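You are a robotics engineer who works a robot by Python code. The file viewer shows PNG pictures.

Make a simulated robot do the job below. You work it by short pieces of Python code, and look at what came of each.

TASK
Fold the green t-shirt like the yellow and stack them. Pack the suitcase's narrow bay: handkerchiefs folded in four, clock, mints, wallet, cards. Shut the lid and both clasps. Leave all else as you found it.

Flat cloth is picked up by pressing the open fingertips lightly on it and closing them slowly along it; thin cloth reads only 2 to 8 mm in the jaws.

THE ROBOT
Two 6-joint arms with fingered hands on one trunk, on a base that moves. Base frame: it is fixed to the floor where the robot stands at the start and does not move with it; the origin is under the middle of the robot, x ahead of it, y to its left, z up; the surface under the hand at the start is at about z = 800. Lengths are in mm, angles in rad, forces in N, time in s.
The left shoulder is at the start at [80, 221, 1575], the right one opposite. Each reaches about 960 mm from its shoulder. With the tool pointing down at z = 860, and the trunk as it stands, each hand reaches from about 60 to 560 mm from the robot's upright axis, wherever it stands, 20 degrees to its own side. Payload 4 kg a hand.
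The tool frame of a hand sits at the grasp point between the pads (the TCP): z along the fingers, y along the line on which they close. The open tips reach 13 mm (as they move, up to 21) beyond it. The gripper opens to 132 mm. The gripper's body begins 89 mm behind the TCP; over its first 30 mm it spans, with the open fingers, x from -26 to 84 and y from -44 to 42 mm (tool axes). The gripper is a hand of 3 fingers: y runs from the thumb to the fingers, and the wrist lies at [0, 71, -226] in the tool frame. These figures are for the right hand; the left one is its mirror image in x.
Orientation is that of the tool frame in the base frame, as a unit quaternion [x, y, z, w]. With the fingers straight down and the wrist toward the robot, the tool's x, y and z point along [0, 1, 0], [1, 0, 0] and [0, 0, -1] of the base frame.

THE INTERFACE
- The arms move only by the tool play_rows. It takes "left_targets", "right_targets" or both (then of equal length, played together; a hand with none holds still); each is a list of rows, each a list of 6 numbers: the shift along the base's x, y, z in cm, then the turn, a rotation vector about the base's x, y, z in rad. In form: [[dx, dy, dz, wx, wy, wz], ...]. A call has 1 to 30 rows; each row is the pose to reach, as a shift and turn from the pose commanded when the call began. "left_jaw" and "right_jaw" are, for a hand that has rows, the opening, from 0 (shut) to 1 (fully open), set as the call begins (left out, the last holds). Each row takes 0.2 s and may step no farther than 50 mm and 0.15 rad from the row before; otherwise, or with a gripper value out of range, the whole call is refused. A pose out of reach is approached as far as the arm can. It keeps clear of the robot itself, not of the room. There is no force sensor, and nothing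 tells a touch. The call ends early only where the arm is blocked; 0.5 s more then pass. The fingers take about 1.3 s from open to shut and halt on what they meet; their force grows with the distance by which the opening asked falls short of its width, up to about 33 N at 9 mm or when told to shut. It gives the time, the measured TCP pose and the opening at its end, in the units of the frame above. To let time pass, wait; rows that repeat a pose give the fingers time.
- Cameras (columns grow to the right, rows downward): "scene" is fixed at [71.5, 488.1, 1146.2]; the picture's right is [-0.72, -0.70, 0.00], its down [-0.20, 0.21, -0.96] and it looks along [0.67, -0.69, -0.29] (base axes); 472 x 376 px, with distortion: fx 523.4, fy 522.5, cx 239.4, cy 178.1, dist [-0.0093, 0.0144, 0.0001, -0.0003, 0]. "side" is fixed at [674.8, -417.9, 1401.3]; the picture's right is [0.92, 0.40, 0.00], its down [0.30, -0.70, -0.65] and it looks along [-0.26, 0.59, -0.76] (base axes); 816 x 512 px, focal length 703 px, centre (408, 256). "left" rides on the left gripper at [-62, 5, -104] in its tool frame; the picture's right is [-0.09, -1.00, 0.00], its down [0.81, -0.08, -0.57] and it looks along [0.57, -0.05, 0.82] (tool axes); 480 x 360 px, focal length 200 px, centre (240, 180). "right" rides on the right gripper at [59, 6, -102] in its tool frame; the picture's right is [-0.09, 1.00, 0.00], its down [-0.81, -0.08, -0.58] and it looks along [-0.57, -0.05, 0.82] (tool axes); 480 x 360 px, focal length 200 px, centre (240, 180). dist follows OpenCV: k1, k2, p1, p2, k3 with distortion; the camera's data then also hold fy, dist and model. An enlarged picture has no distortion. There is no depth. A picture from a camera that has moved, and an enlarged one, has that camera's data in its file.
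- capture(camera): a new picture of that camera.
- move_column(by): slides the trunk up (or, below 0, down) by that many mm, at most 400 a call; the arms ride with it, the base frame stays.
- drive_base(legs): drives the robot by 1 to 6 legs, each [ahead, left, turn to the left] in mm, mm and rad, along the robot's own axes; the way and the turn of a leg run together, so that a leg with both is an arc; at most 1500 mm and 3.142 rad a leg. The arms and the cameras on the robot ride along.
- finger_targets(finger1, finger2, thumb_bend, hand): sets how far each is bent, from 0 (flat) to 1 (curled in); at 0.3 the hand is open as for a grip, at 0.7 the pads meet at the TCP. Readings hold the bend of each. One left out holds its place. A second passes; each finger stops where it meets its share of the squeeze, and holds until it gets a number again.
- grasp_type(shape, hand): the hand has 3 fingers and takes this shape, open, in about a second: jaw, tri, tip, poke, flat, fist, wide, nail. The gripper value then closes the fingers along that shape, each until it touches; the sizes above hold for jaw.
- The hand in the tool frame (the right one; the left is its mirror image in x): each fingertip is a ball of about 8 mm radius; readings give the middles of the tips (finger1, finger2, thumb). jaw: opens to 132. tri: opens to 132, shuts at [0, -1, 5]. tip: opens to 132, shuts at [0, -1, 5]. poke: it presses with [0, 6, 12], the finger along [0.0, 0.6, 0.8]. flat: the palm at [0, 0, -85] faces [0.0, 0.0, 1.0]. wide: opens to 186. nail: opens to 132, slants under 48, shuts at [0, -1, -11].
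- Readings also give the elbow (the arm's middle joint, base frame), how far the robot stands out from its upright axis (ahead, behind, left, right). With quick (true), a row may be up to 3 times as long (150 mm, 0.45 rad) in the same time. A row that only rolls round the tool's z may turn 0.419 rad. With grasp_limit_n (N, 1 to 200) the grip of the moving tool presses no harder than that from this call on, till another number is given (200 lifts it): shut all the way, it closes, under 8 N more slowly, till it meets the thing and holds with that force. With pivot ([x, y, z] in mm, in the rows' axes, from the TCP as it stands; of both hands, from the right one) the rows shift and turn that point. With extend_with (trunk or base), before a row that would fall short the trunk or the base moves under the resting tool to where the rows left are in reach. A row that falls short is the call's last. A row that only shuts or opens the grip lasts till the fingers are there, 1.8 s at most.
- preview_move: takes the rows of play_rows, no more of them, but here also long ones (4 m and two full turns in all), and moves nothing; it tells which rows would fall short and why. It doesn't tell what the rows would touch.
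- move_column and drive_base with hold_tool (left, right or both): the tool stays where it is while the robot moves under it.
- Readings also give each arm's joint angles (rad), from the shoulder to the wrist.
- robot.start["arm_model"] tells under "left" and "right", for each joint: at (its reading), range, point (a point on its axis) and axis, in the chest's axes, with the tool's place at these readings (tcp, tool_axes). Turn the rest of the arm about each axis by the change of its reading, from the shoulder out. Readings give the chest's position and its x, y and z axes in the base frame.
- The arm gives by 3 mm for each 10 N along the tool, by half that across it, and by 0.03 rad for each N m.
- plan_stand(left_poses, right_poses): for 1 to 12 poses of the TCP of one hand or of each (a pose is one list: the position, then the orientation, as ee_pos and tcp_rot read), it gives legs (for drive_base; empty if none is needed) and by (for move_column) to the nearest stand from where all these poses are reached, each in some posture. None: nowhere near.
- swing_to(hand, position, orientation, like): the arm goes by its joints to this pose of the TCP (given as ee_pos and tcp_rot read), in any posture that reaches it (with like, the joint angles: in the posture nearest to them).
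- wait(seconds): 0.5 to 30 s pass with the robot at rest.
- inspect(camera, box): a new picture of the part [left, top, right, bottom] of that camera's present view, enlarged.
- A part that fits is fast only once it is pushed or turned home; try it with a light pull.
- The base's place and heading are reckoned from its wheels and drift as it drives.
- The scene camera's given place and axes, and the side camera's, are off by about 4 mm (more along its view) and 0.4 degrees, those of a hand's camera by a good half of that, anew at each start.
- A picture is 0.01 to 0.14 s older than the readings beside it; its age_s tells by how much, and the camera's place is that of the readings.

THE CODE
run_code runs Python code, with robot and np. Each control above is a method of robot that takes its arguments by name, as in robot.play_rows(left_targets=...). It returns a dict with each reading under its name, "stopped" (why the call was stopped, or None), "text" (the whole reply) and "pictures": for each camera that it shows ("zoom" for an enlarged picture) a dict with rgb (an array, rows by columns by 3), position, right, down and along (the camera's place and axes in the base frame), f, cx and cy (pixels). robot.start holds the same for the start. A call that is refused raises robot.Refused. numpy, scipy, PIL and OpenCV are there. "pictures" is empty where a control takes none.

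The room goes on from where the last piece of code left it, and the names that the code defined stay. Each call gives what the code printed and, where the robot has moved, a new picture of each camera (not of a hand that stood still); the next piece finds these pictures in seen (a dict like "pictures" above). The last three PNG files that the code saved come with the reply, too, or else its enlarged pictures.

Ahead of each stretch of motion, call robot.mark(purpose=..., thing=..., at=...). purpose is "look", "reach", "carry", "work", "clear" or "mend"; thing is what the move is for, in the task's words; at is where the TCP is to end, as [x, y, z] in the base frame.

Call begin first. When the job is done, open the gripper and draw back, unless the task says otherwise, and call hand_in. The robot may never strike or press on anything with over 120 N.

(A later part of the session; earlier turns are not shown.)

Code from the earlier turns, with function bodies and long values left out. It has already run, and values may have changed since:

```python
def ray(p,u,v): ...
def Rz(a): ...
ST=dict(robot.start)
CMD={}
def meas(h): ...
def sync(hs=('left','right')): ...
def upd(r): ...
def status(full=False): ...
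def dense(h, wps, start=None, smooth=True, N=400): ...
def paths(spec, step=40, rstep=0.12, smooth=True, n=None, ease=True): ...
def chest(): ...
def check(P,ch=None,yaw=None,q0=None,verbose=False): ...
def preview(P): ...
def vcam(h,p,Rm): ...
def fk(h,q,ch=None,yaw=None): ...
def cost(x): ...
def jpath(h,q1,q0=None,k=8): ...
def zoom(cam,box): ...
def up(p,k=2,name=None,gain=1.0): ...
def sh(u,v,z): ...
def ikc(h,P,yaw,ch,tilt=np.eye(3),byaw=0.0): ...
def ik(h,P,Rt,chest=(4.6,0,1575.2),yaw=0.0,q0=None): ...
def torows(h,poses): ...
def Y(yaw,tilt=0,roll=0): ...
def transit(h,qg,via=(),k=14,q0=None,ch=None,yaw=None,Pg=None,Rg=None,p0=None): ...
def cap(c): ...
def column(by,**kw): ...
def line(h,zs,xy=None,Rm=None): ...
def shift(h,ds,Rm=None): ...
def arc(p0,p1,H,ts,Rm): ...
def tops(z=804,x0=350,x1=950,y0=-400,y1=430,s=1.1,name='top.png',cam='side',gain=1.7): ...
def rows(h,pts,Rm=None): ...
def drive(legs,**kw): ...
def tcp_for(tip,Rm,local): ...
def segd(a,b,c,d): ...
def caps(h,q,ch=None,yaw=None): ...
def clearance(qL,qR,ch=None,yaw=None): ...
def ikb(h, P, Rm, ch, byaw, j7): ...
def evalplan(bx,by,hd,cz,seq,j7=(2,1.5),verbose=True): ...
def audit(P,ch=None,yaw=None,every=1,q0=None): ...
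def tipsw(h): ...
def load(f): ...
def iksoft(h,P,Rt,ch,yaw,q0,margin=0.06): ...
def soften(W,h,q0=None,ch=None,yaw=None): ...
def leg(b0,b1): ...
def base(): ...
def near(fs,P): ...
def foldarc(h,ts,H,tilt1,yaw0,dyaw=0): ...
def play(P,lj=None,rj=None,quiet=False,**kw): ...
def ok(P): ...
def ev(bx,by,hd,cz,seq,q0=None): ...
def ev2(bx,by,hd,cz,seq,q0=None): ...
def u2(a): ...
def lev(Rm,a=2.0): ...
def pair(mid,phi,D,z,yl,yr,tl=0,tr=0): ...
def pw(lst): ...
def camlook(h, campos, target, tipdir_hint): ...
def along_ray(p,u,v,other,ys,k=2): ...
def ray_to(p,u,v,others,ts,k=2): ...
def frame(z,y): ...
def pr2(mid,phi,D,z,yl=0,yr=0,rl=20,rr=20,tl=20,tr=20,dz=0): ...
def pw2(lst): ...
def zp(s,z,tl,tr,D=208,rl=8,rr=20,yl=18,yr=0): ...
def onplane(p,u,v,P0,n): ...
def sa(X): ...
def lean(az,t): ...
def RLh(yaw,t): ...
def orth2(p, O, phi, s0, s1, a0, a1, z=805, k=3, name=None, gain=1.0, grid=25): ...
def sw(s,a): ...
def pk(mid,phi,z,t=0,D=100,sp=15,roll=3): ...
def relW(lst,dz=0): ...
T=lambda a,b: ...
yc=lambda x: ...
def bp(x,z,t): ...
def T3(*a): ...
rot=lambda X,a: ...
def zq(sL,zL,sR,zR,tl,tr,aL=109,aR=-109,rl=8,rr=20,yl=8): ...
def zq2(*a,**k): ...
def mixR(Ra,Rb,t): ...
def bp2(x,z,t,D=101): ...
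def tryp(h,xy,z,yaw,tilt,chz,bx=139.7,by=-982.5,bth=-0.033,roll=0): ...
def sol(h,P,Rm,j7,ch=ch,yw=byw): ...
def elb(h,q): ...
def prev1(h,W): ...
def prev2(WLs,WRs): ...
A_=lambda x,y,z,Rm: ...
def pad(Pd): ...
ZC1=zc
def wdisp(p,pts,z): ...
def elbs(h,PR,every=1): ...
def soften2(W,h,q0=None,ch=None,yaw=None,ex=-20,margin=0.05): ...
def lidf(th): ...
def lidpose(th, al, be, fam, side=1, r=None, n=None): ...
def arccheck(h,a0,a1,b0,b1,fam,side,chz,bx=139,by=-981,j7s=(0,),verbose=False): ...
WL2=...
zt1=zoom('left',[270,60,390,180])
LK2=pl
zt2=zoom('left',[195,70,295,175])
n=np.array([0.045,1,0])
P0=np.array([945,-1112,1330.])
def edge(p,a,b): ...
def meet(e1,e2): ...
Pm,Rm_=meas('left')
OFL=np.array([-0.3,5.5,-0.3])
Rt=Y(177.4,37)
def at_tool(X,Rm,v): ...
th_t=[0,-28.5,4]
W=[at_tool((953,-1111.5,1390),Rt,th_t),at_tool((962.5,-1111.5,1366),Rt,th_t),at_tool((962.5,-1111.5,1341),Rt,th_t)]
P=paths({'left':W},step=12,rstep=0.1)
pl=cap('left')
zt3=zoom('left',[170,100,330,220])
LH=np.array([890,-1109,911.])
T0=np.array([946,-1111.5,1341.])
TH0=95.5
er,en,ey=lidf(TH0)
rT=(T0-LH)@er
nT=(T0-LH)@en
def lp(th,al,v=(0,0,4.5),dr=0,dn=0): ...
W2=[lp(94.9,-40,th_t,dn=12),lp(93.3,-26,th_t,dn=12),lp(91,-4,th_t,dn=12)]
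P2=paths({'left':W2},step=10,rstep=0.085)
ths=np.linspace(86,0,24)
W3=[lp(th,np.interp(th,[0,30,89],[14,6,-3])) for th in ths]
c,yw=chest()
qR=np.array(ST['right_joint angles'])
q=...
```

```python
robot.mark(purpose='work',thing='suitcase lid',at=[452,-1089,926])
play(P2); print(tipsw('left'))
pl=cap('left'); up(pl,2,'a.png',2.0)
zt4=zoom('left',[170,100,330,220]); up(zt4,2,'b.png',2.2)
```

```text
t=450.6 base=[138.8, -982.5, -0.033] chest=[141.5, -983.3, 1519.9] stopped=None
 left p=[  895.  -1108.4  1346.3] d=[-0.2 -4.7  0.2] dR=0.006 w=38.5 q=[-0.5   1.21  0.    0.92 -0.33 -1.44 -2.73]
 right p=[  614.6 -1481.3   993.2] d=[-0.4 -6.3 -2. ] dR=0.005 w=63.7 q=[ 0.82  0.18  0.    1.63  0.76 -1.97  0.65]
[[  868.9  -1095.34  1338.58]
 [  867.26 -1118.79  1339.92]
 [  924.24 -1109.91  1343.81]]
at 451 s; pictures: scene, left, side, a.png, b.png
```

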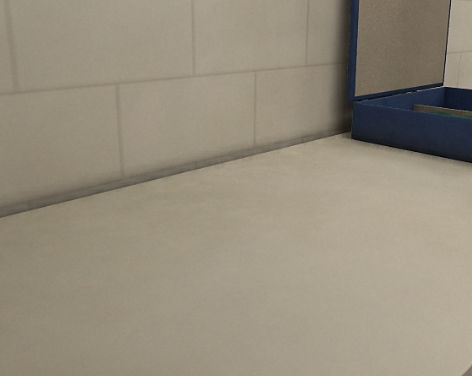

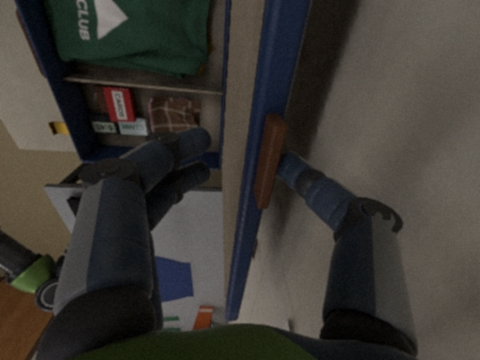

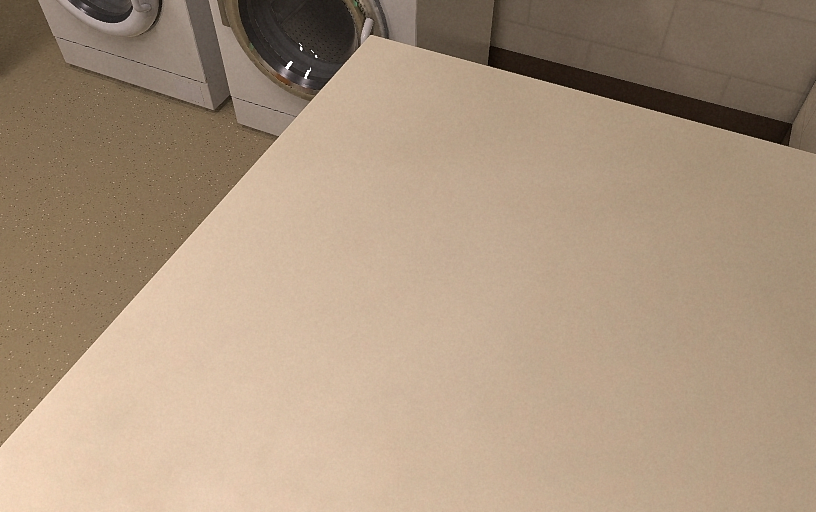

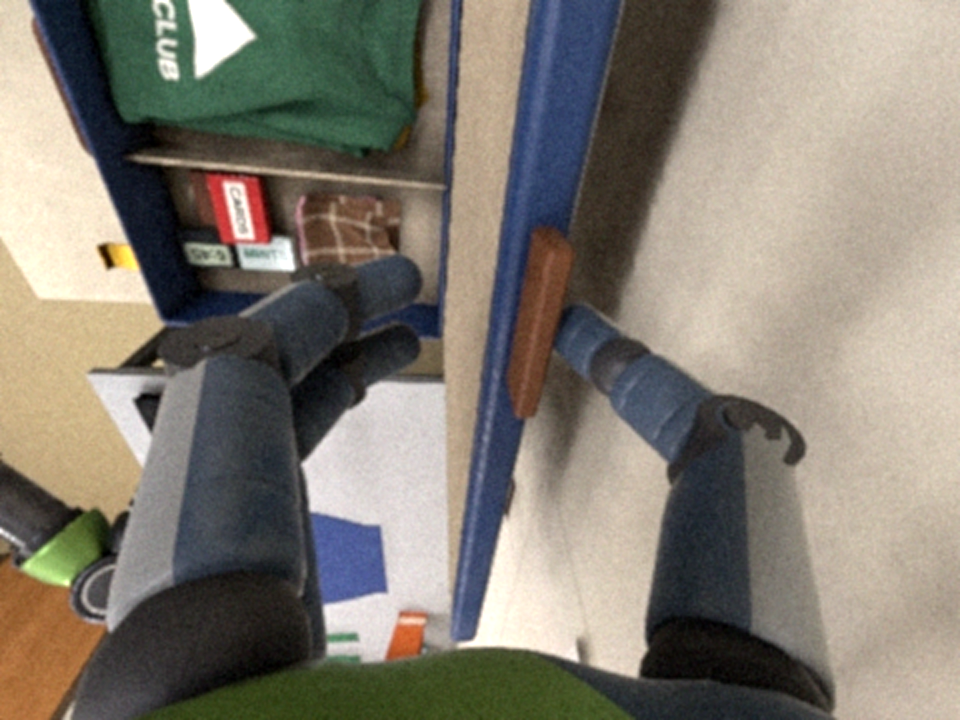

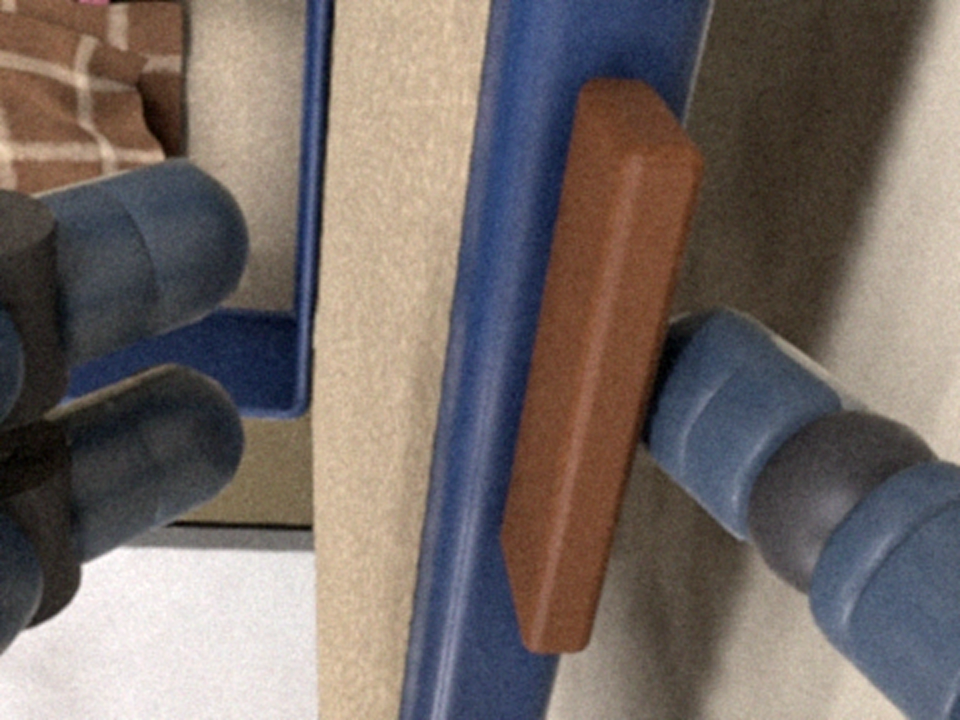

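```python
P=paths({'left':[lp(88.5,0,dr=0.8)]},step=1.5,rstep=0.03); print(len(P['left']))
play(P,lj=0,grasp_limit_n=12); status(True)
pl=cap('left'); up(pl,2,'a.png',2.0)
zt4=zoom('left',[170,100,330,220]); up(zt4,2,'b.png',2.2)
```

```text
4
t=452.0 base=[138.8, -982.5, -0.033] chest=[141.7, -983.3, 1519.9] stopped=None
 left p=[  892.9 -1108.5  1349.7] d=[ 0.1 -4.9  0.1] dR=0.006 w=18.2 q=[-0.49  1.23  0.    0.88 -0.32 -1.45 -2.73]
 right p=[  614.7 -1481.3   993.2] d=[-0.3 -6.3 -2. ] dR=0.005 w=63.7 q=[ 0.82  0.18  0.    1.63  0.76 -1.97  0.65]
t=452.0 base=[138.8, -982.5, -0.033] chest=[141.7, -983.3, 1519.9] stopped=None
 left p=[  892.9 -1108.5  1349.7] d=[ 0.1 -4.9  0.1] dR=0.006 w=18.2 q=[-0.49  1.23  0.    0.88 -0.32 -1.45 -2.73]
   tips=[[-11.5, 6.8, 6.4], [12.1, 11.4, 6.5], [-0.3, -27.6, 3.9]] bend=[0.71, 0.68, 0.59]
 right p=[  614.7 -1481.3   993.2] d=[-0.3 -6.3 -2. ] dR=0.005 w=63.7 q=[ 0.82  0.18  0.    1.63  0.76 -1.97  0.65]
   tips=[[11.9, 40.6, 5.3], [-12.4, 39.8, 5.1], [0.0, -40.8, 2.8]] bend=[0.51, 0.51, 0.5]
at 453 s; pictures: scene, left, side, a.png, b.png
```

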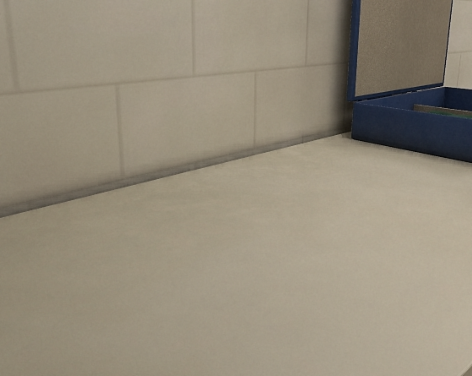

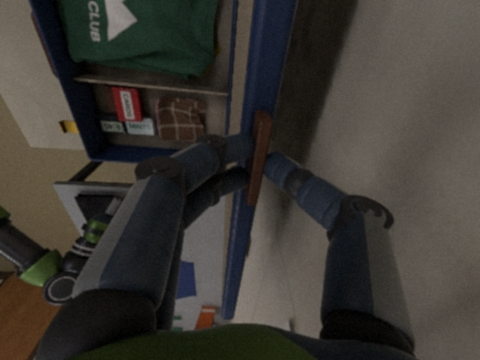

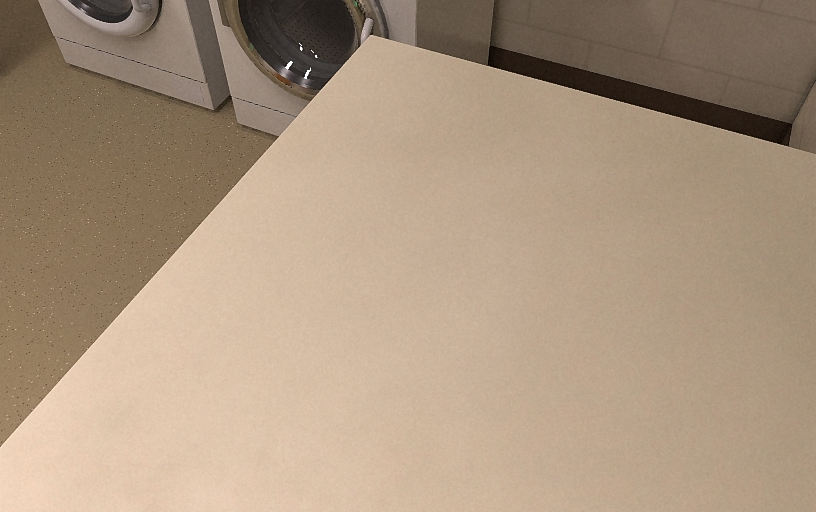

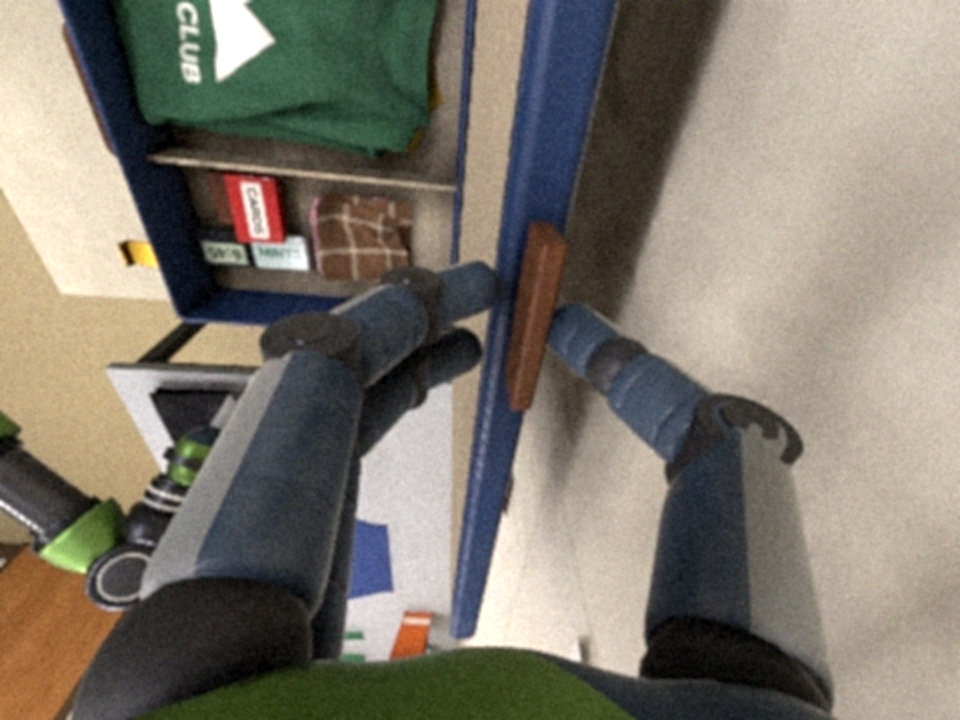

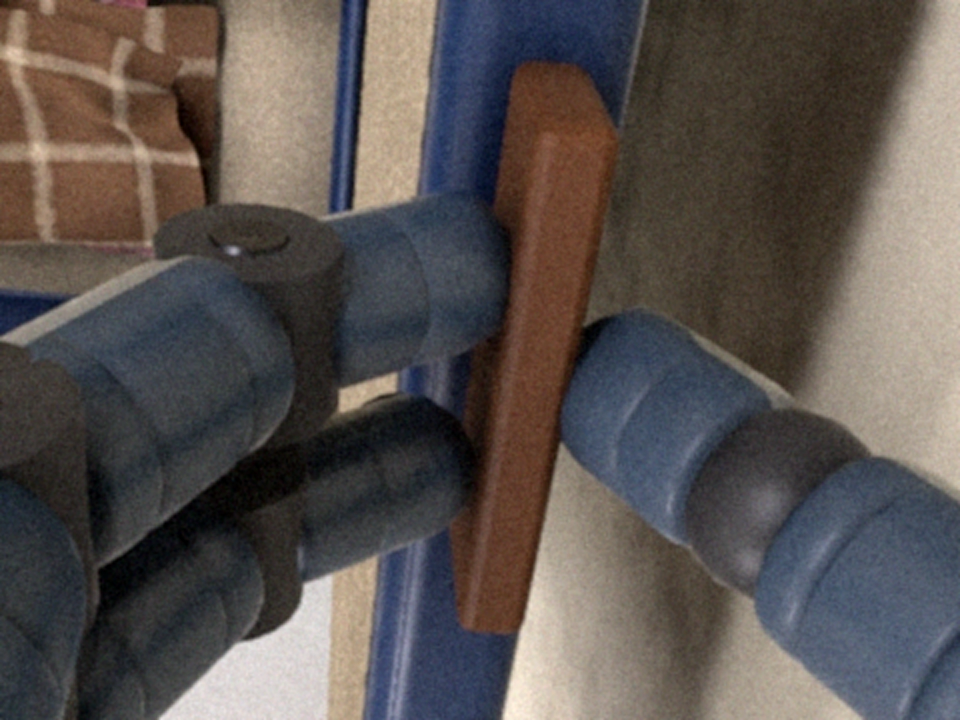

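```python
def arc(th0,th1,n,ease0=True,ease1=True,**k):
    w=np.ones(n); 
    if ease0: w[0]=0.35; w[1]=0.7
    if ease1: w[-1]=0.35; w[-2]=0.7
    ths=th0+(th1-th0)*np.cumsum(w)/w.sum()
    return [lp(th,np.interp(th,[0,30,88.5],[14,5,0]),**k) for th in ths]
P={'left':arc(88.5,45,15,dr=0.5)}
assert ok(P)
play(P); status(True)
pl=cap('left'); up(pl,2,'a.png',2.0)
zt5=zoom('left',[170,100,330,220]); up(zt5,2,'b.png',2.2)
```

```text
t=456.2 base=[138.8, -982.5, -0.033] chest=[138.7, -982.1, 1519.9] stopped=None
 left p=[  588.6 -1093.   1232.9] d=[-1.9 -3.1  1.7] dR=0.007 w=10.1 q=[-1.07  0.12  0.    2.2  -1.11 -1.31 -2.41]
 right p=[  614.6 -1481.    993.5] d=[-0.4 -6.  -1.7] dR=0.005 w=63.7 q=[ 0.81  0.18  0.    1.62  0.76 -1.97  0.65]
t=456.2 base=[138.8, -982.5, -0.033] chest=[138.7, -982.1, 1519.9] stopped=None
 left p=[  588.6 -1093.   1232.9] d=[-1.9 -3.1  1.7] dR=0.007 w=10.1 q=[-1.07  0.12  0.    2.2  -1.11 -1.31 -2.41]
   tips=[[-12.7, 0.2, 3.9], [11.8, 0.9, 3.4], [0.0, -19.4, 2.2]] bend=[0.73, 0.73, 0.62]
 right p=[  614.6 -1481.    993.5] d=[-0.4 -6.  -1.7] dR=0.005 w=63.7 q=[ 0.81  0.18  0.    1.62  0.76 -1.97  0.65]
   tips=[[11.9, 40.6, 5.3], [-12.4, 39.8, 5.1], [0.0, -40.8, 2.8]] bend=[0.51, 0.51, 0.5]
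at 456 s; pictures: scene, left, side, a.png, b.png
```

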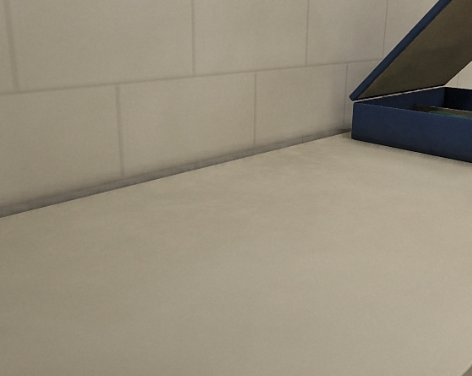

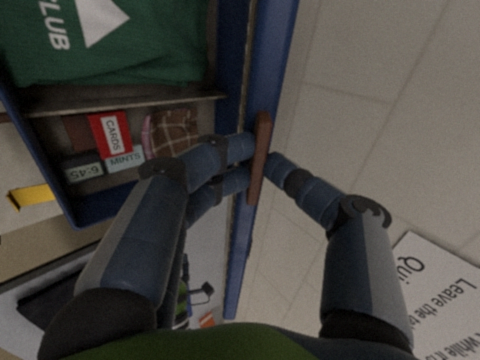

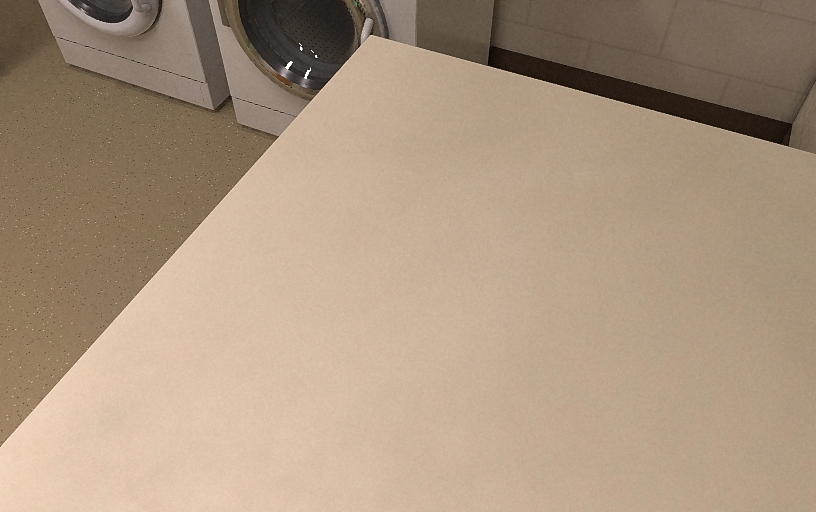

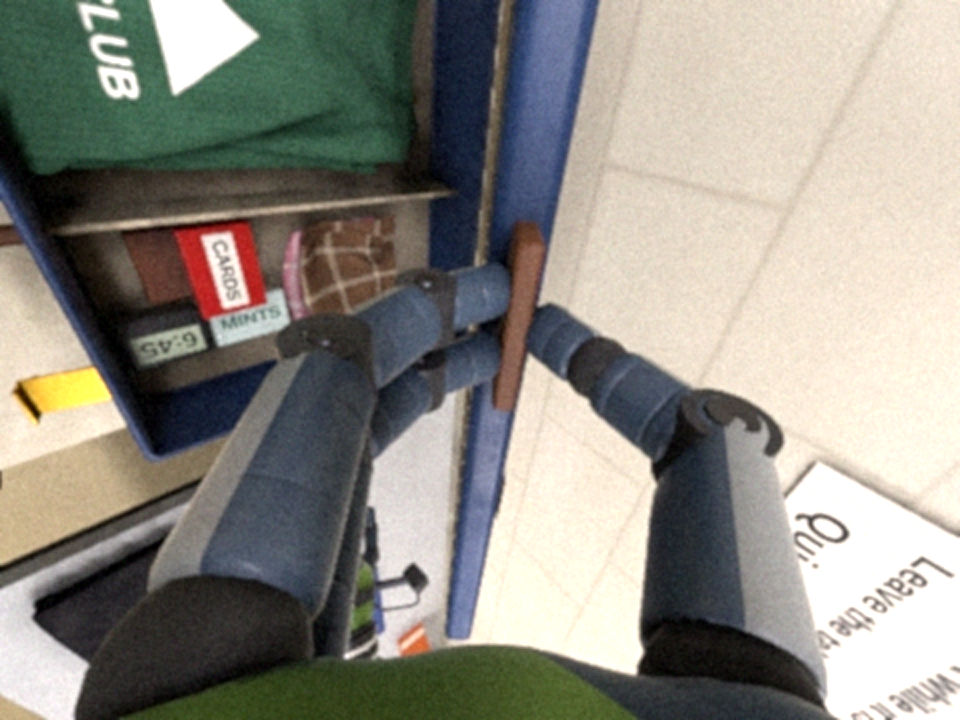

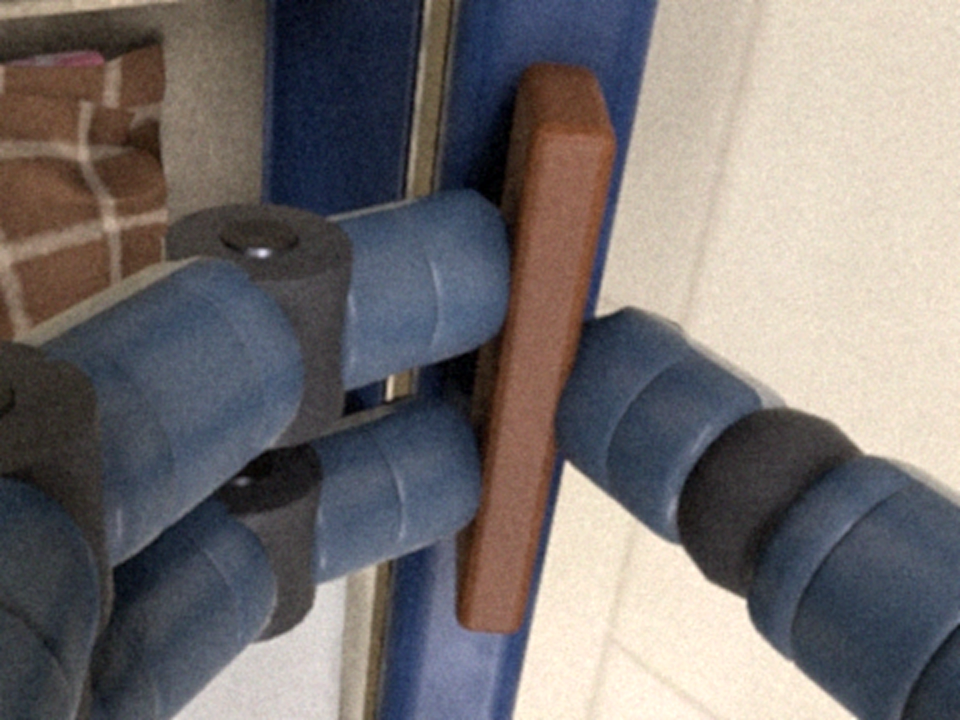

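```python
Rs=Rz(-2.95)
vp=(0,-9.5,3.2)
Pm,Rm_=meas('left'); X=Pm+Rm_@np.array(vp); d=X-LH
ex_=Rs@np.array([-1,0,0.]); rad=np.hypot(d@ex_,d[2]); ang=np.degrees(np.arctan2(d[2],d@ex_)); thn=ang+np.degrees(np.arcsin(nT/rad)); rn=np.sqrt(rad**2-nT**2)
print(np.round(X,1),rad,thn,rn-rT,d@(Rs@np.array([0,1,0.])))
thn=ang-np.degrees(np.arcsin(nT/rad)); print('theta',thn)
def arc2(th0,th1,n,dr0,dr1):
    w=np.ones(n); w[0]=0.35; w[1]=0.7; w[-1]=0.25; w[-2]=0.45; w[-3]=0.7
    ths=th0+(th1-th0)*np.cumsum(w)/w.sum()
    return [lp(th,np.interp(th,[0,25,46],[14,7,3.7]),v=vp,dr=np.interp(th,[0,46],[dr1,dr0])) for th in ths]
W4=arc2(thn,1.0,17,rn-rT+0.5,rn-rT+2)
print(np.round(CMD['left'][0],1),[np.round(w[0],1).tolist() for w in W4[:2]+W4[-2:]])
P={'left':W4}; print(ok(P))
```

```text
[  597.8 -1093.4  1236.8] 437.9110335588492 49.98319654208199 4.27504428550202 0.5535157479530001
theta 46.16617867796867
[  590.5 -1089.9  1231.2] [[581.7, -1087.6, 1227.4], [569.8, -1087.0, 1215.5], [445.8, -1080.6, 930.6], [445.5, -1080.6, 924.6]]
True
at 456 s; pictures: scene, side
```

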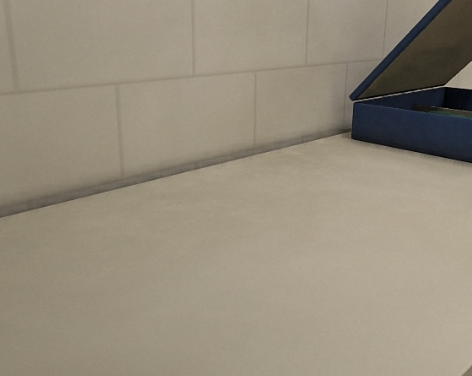

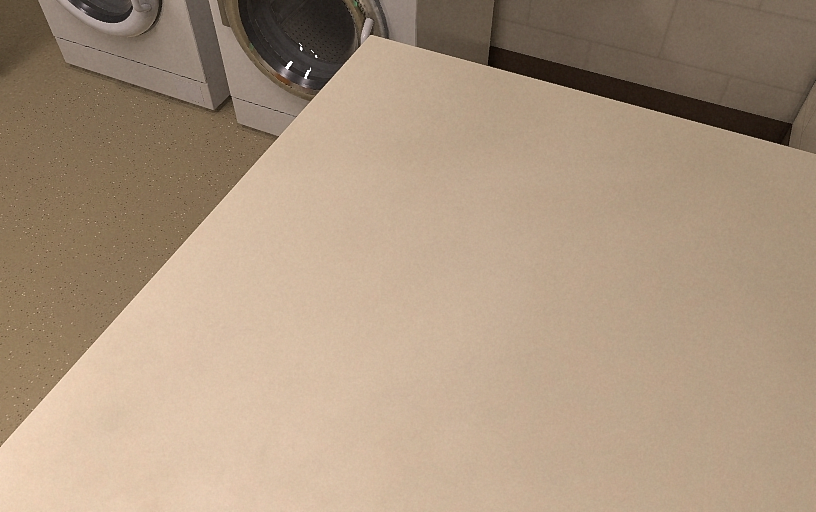

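```python
W4=arc2(thn,1.0,17,rn-rT-0.5,rn-rT-1.0)
P={'left':W4}; assert ok(P)
play(P); status(True)
pl=cap('left'); up(pl,2,'a.png',2.0)
zt6=zoom('left',[120,80,360,260]); up(zt6,2,'b.png',2.2)
zs=zoom('scene',[340,70,472,175]); up(zs,2,'c.png',1.8)
```

```text
t=460.1 base=[138.8, -982.5, -0.033] chest=[138.3, -983.4, 1519.9] stopped=None
 left p=[  446.  -1085.    925.4] d=[-2.4 -4.2  0.9] dR=0.006 w=8.0 q=[-1.59  0.05  0.    0.89 -1.94 -1.83 -0.98]
 right p=[  614.4 -1481.6   993.2] d=[-0.6 -6.6 -2. ] dR=0.005 w=63.7 q=[ 0.81  0.18  0.    1.62  0.76 -1.97  0.65]
t=460.1 base=[138.8, -982.5, -0.033] chest=[138.3, -983.4, 1519.9] stopped=None
 left p=[  446.  -1085.    925.4] d=[-2.4 -4.2  0.9] dR=0.006 w=8.0 q=[-1.59  0.05  0.    0.89 -1.94 -1.83 -0.98]
   tips=[[-12.0, 0.5, 4.9], [12.7, 2.1, 4.2], [0.7, -19.2, 2.5]] bend=[0.73, 0.73, 0.62]
 right p=[  614.4 -1481.6   993.2] d=[-0.6 -6.6 -2. ] dR=0.005 w=63.7 q=[ 0.81  0.18  0.    1.62  0.76 -1.97  0.65]
   tips=[[11.9, 40.6, 5.3], [-12.4, 39.8, 5.1], [0.0, -40.8, 2.8]] bend=[0.51, 0.51, 0.5]
at 460 s; pictures: scene, left, side, a.png, b.png, c.png
```

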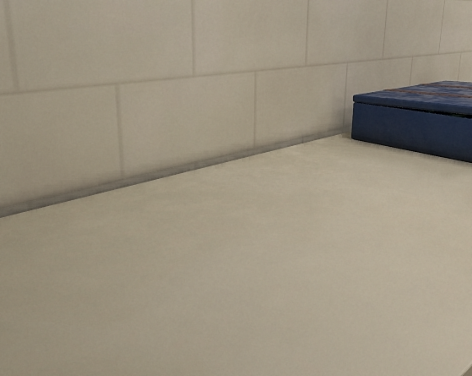

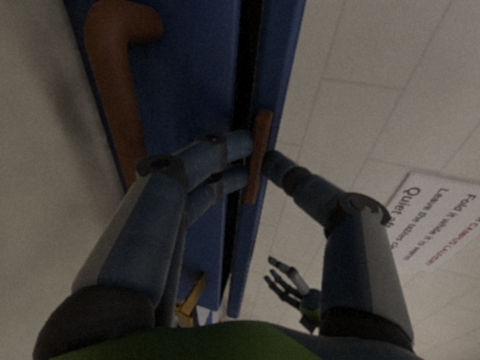

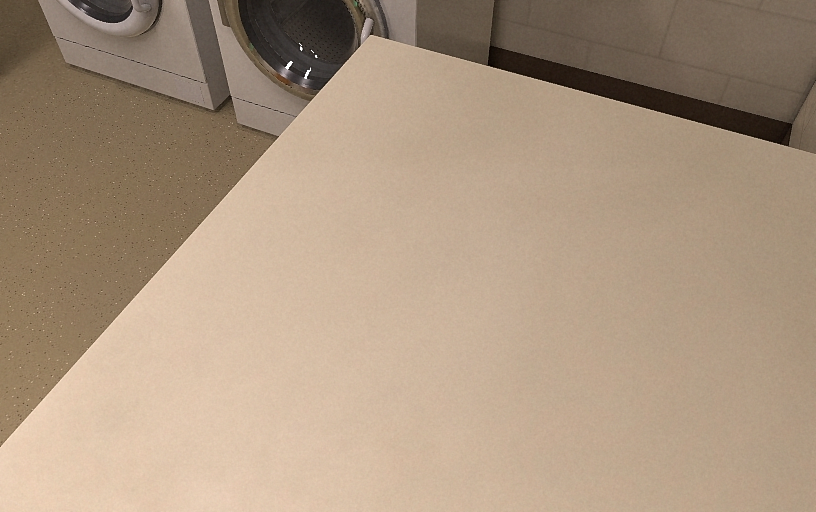

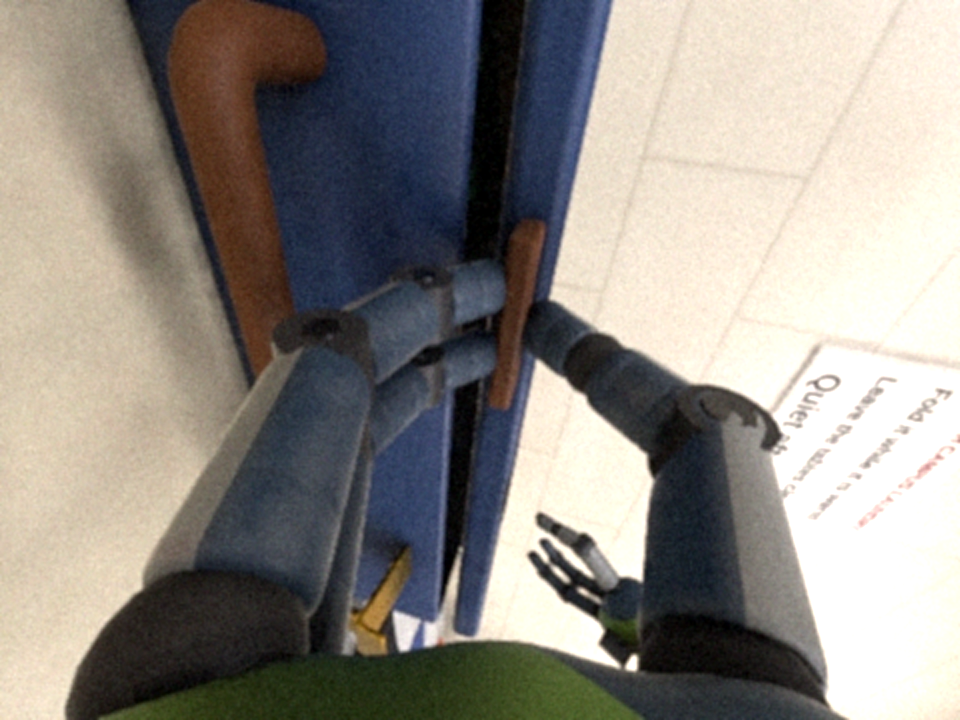

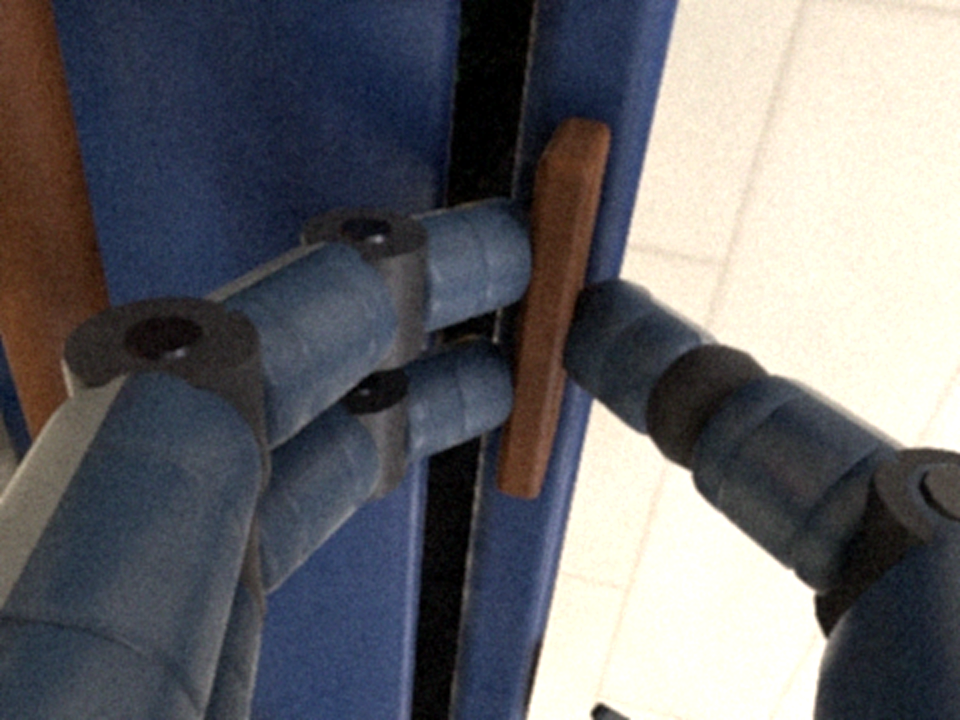

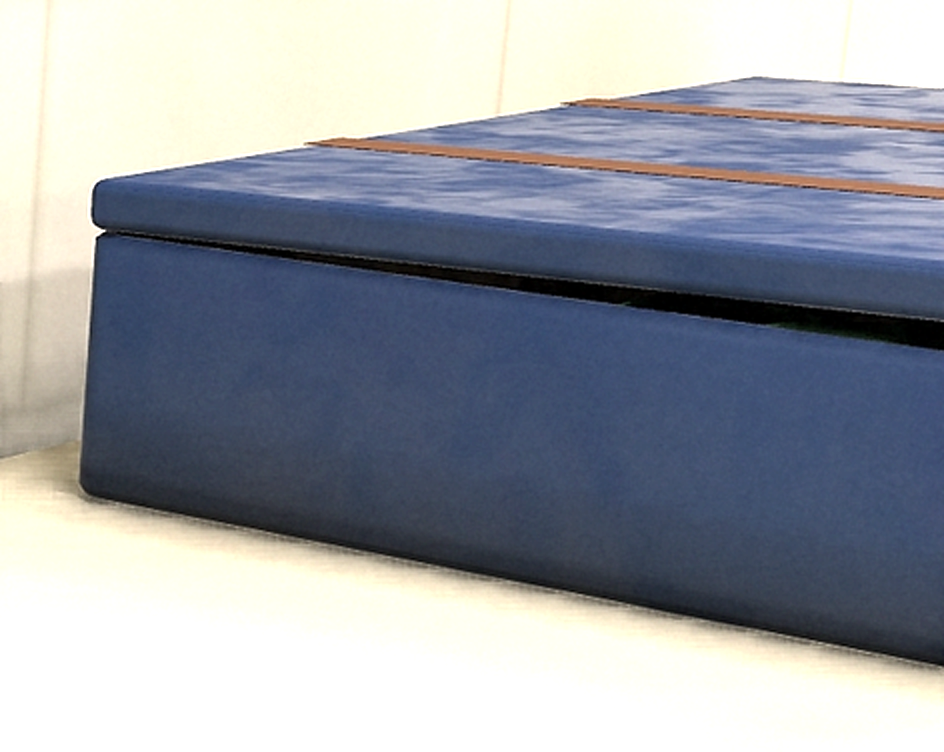

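```python
nF=Rs@np.array([1,0,0.])
for X in (465,470):
    print([np.round(onplane(zt6,u/2,v/2,np.array([X,-1085,910.]),nF),1).tolist() for u,v in [(455,80),(527,80),(416,650),(460,650),(662,60)]])
a=onplane(zt6,455/2,80/2,np.array([469,-1085,910.]),nF); b=onplane(zt6,527/2,80/2,np.array([469,-1085,910.]),nF); gap=b[2]-a[2]; print(gap)
p0,Rc_=CMD['left']
Wd=[(p0+[-1.5,0,-gap*0.45],Rc_),(p0+[-2,0,-gap*0.8],Rc_),(p0+[-2,0,-gap-0.5],Rc_)]
P={'left':Wd}; assert ok(P); play(P); status(True)
pl=cap('left'); up(pl,2,'a.png',2.2); zs=zoom('scene',[340,70,472,175]); up(zs,2,'c.png',1.8)
```

```text
[[466.6, -1053.3, 914.6], [466.7, -1051.7, 925.3], [459.7, -1186.9, 915.2], [460.0, -1182.3, 926.1], [467.0, -1046.2, 943.8]]
[[471.6, -1054.9, 913.2], [471.6, -1053.1, 924.5], [464.4, -1193.9, 913.9], [464.6, -1189.2, 925.2], [471.9, -1047.5, 943.7]]
11.147441535091048
t=461.3 base=[138.8, -982.5, -0.033] chest=[138.5, -982.7, 1520.0] stopped=None
 left p=[  445.2 -1085.1   913.9] d=[-1.2 -4.3  1. ] dR=0.007 w=7.7 q=[-1.59  0.09  0.    0.79 -1.92 -1.85 -0.92]
 right p=[  614.5 -1481.2   993.3] d=[-0.5 -6.2 -1.9] dR=0.005 w=63.7 q=[ 0.81  0.18  0.    1.62  0.76 -1.97  0.65]
t=461.3 base=[138.8, -982.5, -0.033] chest=[138.5, -982.7, 1520.0] stopped=None
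 left p=[  445.2 -1085.1   913.9] d=[-1.2 -4.3  1. ] dR=0.007 w=7.7 q=[-1.59  0.09  0.    0.79 -1.92 -1.85 -0.92]
   tips=[[-12.0, -0.4, 5.1], [11.8, 1.4, 3.4], [-0.3, -19.5, 2.4]] bend=[0.73, 0.73, 0.62]
 right p=[  614.5 -1481.2   993.3] d=[-0.5 -6.2 -1.9] dR=0.005 w=63.7 q=[ 0.81  0.18  0.    1.62  0.76 -1.97  0.65]
   tips=[[11.9, 40.6, 5.3], [-12.4, 39.8, 5.1], [0.0, -40.8, 2.8]] bend=[0.51, 0.51, 0.5]
at 461 s; pictures: scene, left, side, a.png, c.png
```

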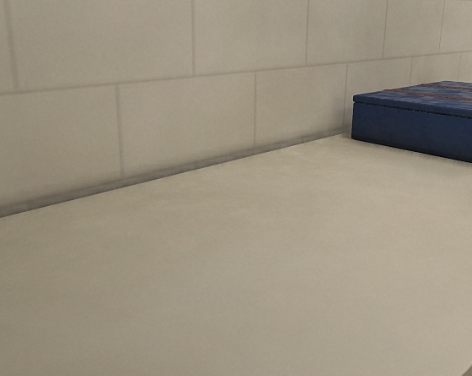

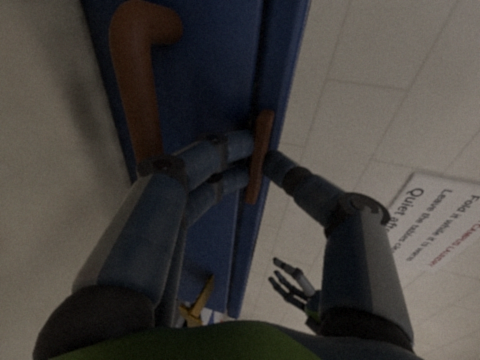

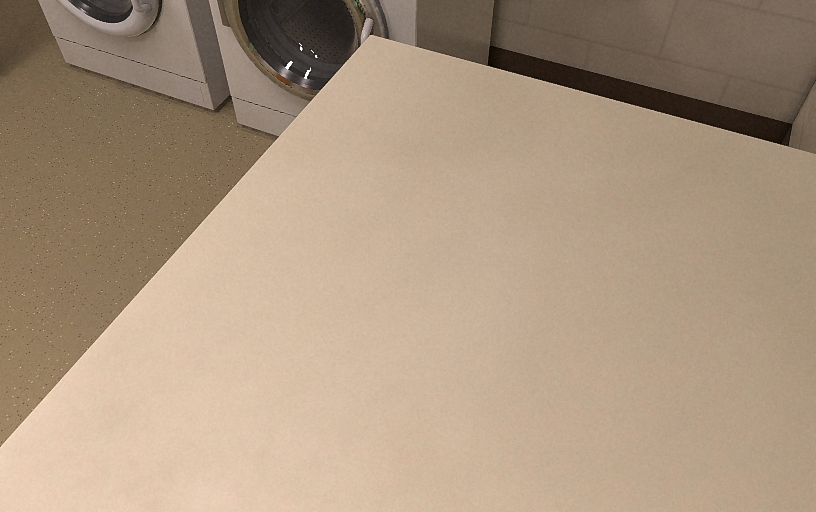

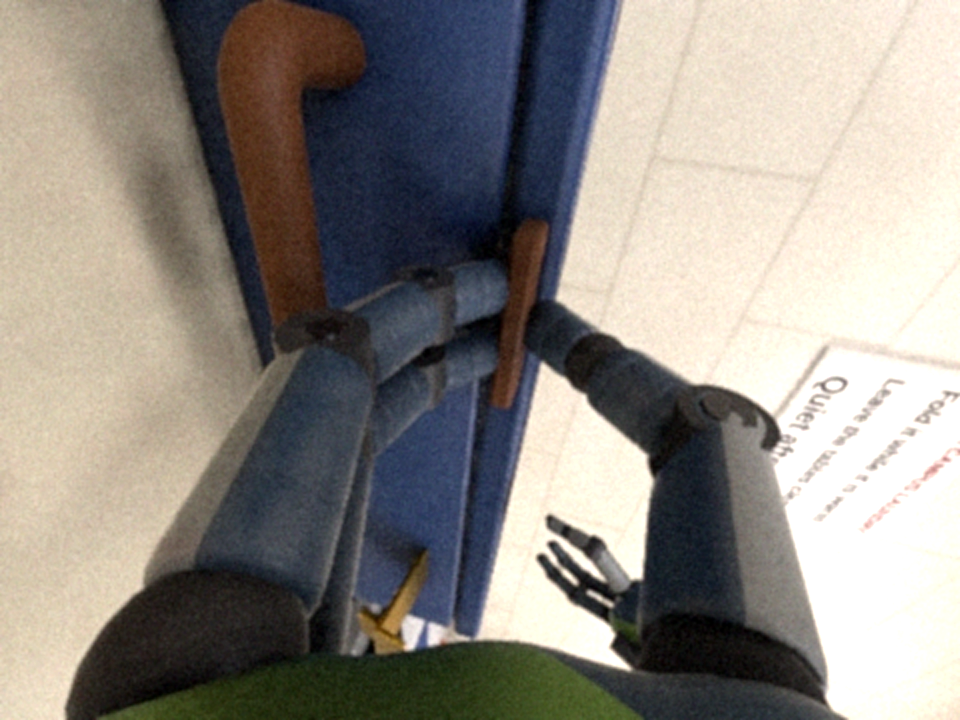

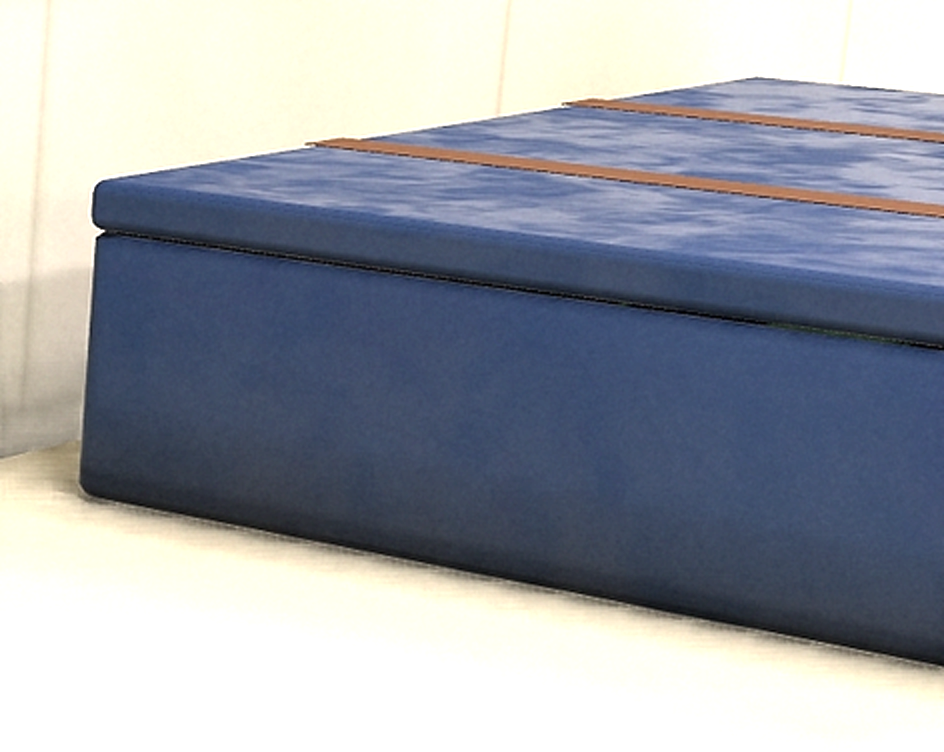

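```python
robot.mark(purpose='clear',thing='suitcase lid',at=[265,-1080,915])
p0,Rc_=CMD['left']
play({'left':[(p0+[0,0,1],Rc_),(p0+[-1,0,3],Rc_),(p0+[-2,0,4],Rc_)]},lj=0.2)
pl=cap('left'); LKc=pl; up(pl,2,'a.png',2.2); zs=zoom('scene',[340,70,472,175]); up(zs,2,'c.png',1.8)
zc2=zoom('left',[160,255,250,335]); up(zc2,2,'b.png',2.4)
for nm,a,b in [('lip top R',(236,388),(567,641)),('lip bottom R',(232,313),(561,593)),('lip bottom L',(427,187),(645,562)),('tab bottom R',(277,265),(577,562)),('tab bottom L',(400,185),(628,543))]:
    print(nm,T3((ZC1,*a),(WL2,*b)))
for X in (474,478,482): print(X,[np.round(onplane(ZC1,u/2,v/2,np.array([X,-915,880.]),nF),1).tolist() for u,v in [(627,416),(436,527)]])
```

```text
t=463.2 base=[138.8, -982.5, -0.033] chest=[138.8, -982.8, 1519.9] stopped=None
 left p=[  444.1 -1084.9   916.9] d=[-0.3 -4.1  0. ] dR=0.003 w=26.9 q=[-1.59  0.07  0.    0.82 -1.92 -1.84 -0.94]
 right p=[  614.6 -1481.3   993.2] d=[-0.4 -6.3 -2. ] dR=0.005 w=63.7 q=[ 0.81  0.18  0.    1.62  0.76 -1.97  0.65]
lip top R (array([ 426.6, -910.9,  895.7]), [0.2, 0.2])
lip bottom R (array([ 427.4, -910.3,  879.2]), [0.2, 0.2])
lip bottom L (array([ 429.9, -874.5,  879.6]), [0.3, 0.3])
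tab bottom R (array([ 434.7, -905. ,  866.1]), [0.0, 0.0])
tab bottom L (array([ 435.7, -881. ,  867.2]), [0.2, 0.2])
474 [[476.0, -876.7, 892.1], [474.2, -911.1, 892.5]]
478 [[479.9, -878.0, 888.4], [478.1, -913.1, 888.8]]
482 [[483.8, -879.2, 884.7], [482.0, -915.0, 885.1]]
at 463 s; pictures: scene, left, side, a.png, c.png, b.png
```

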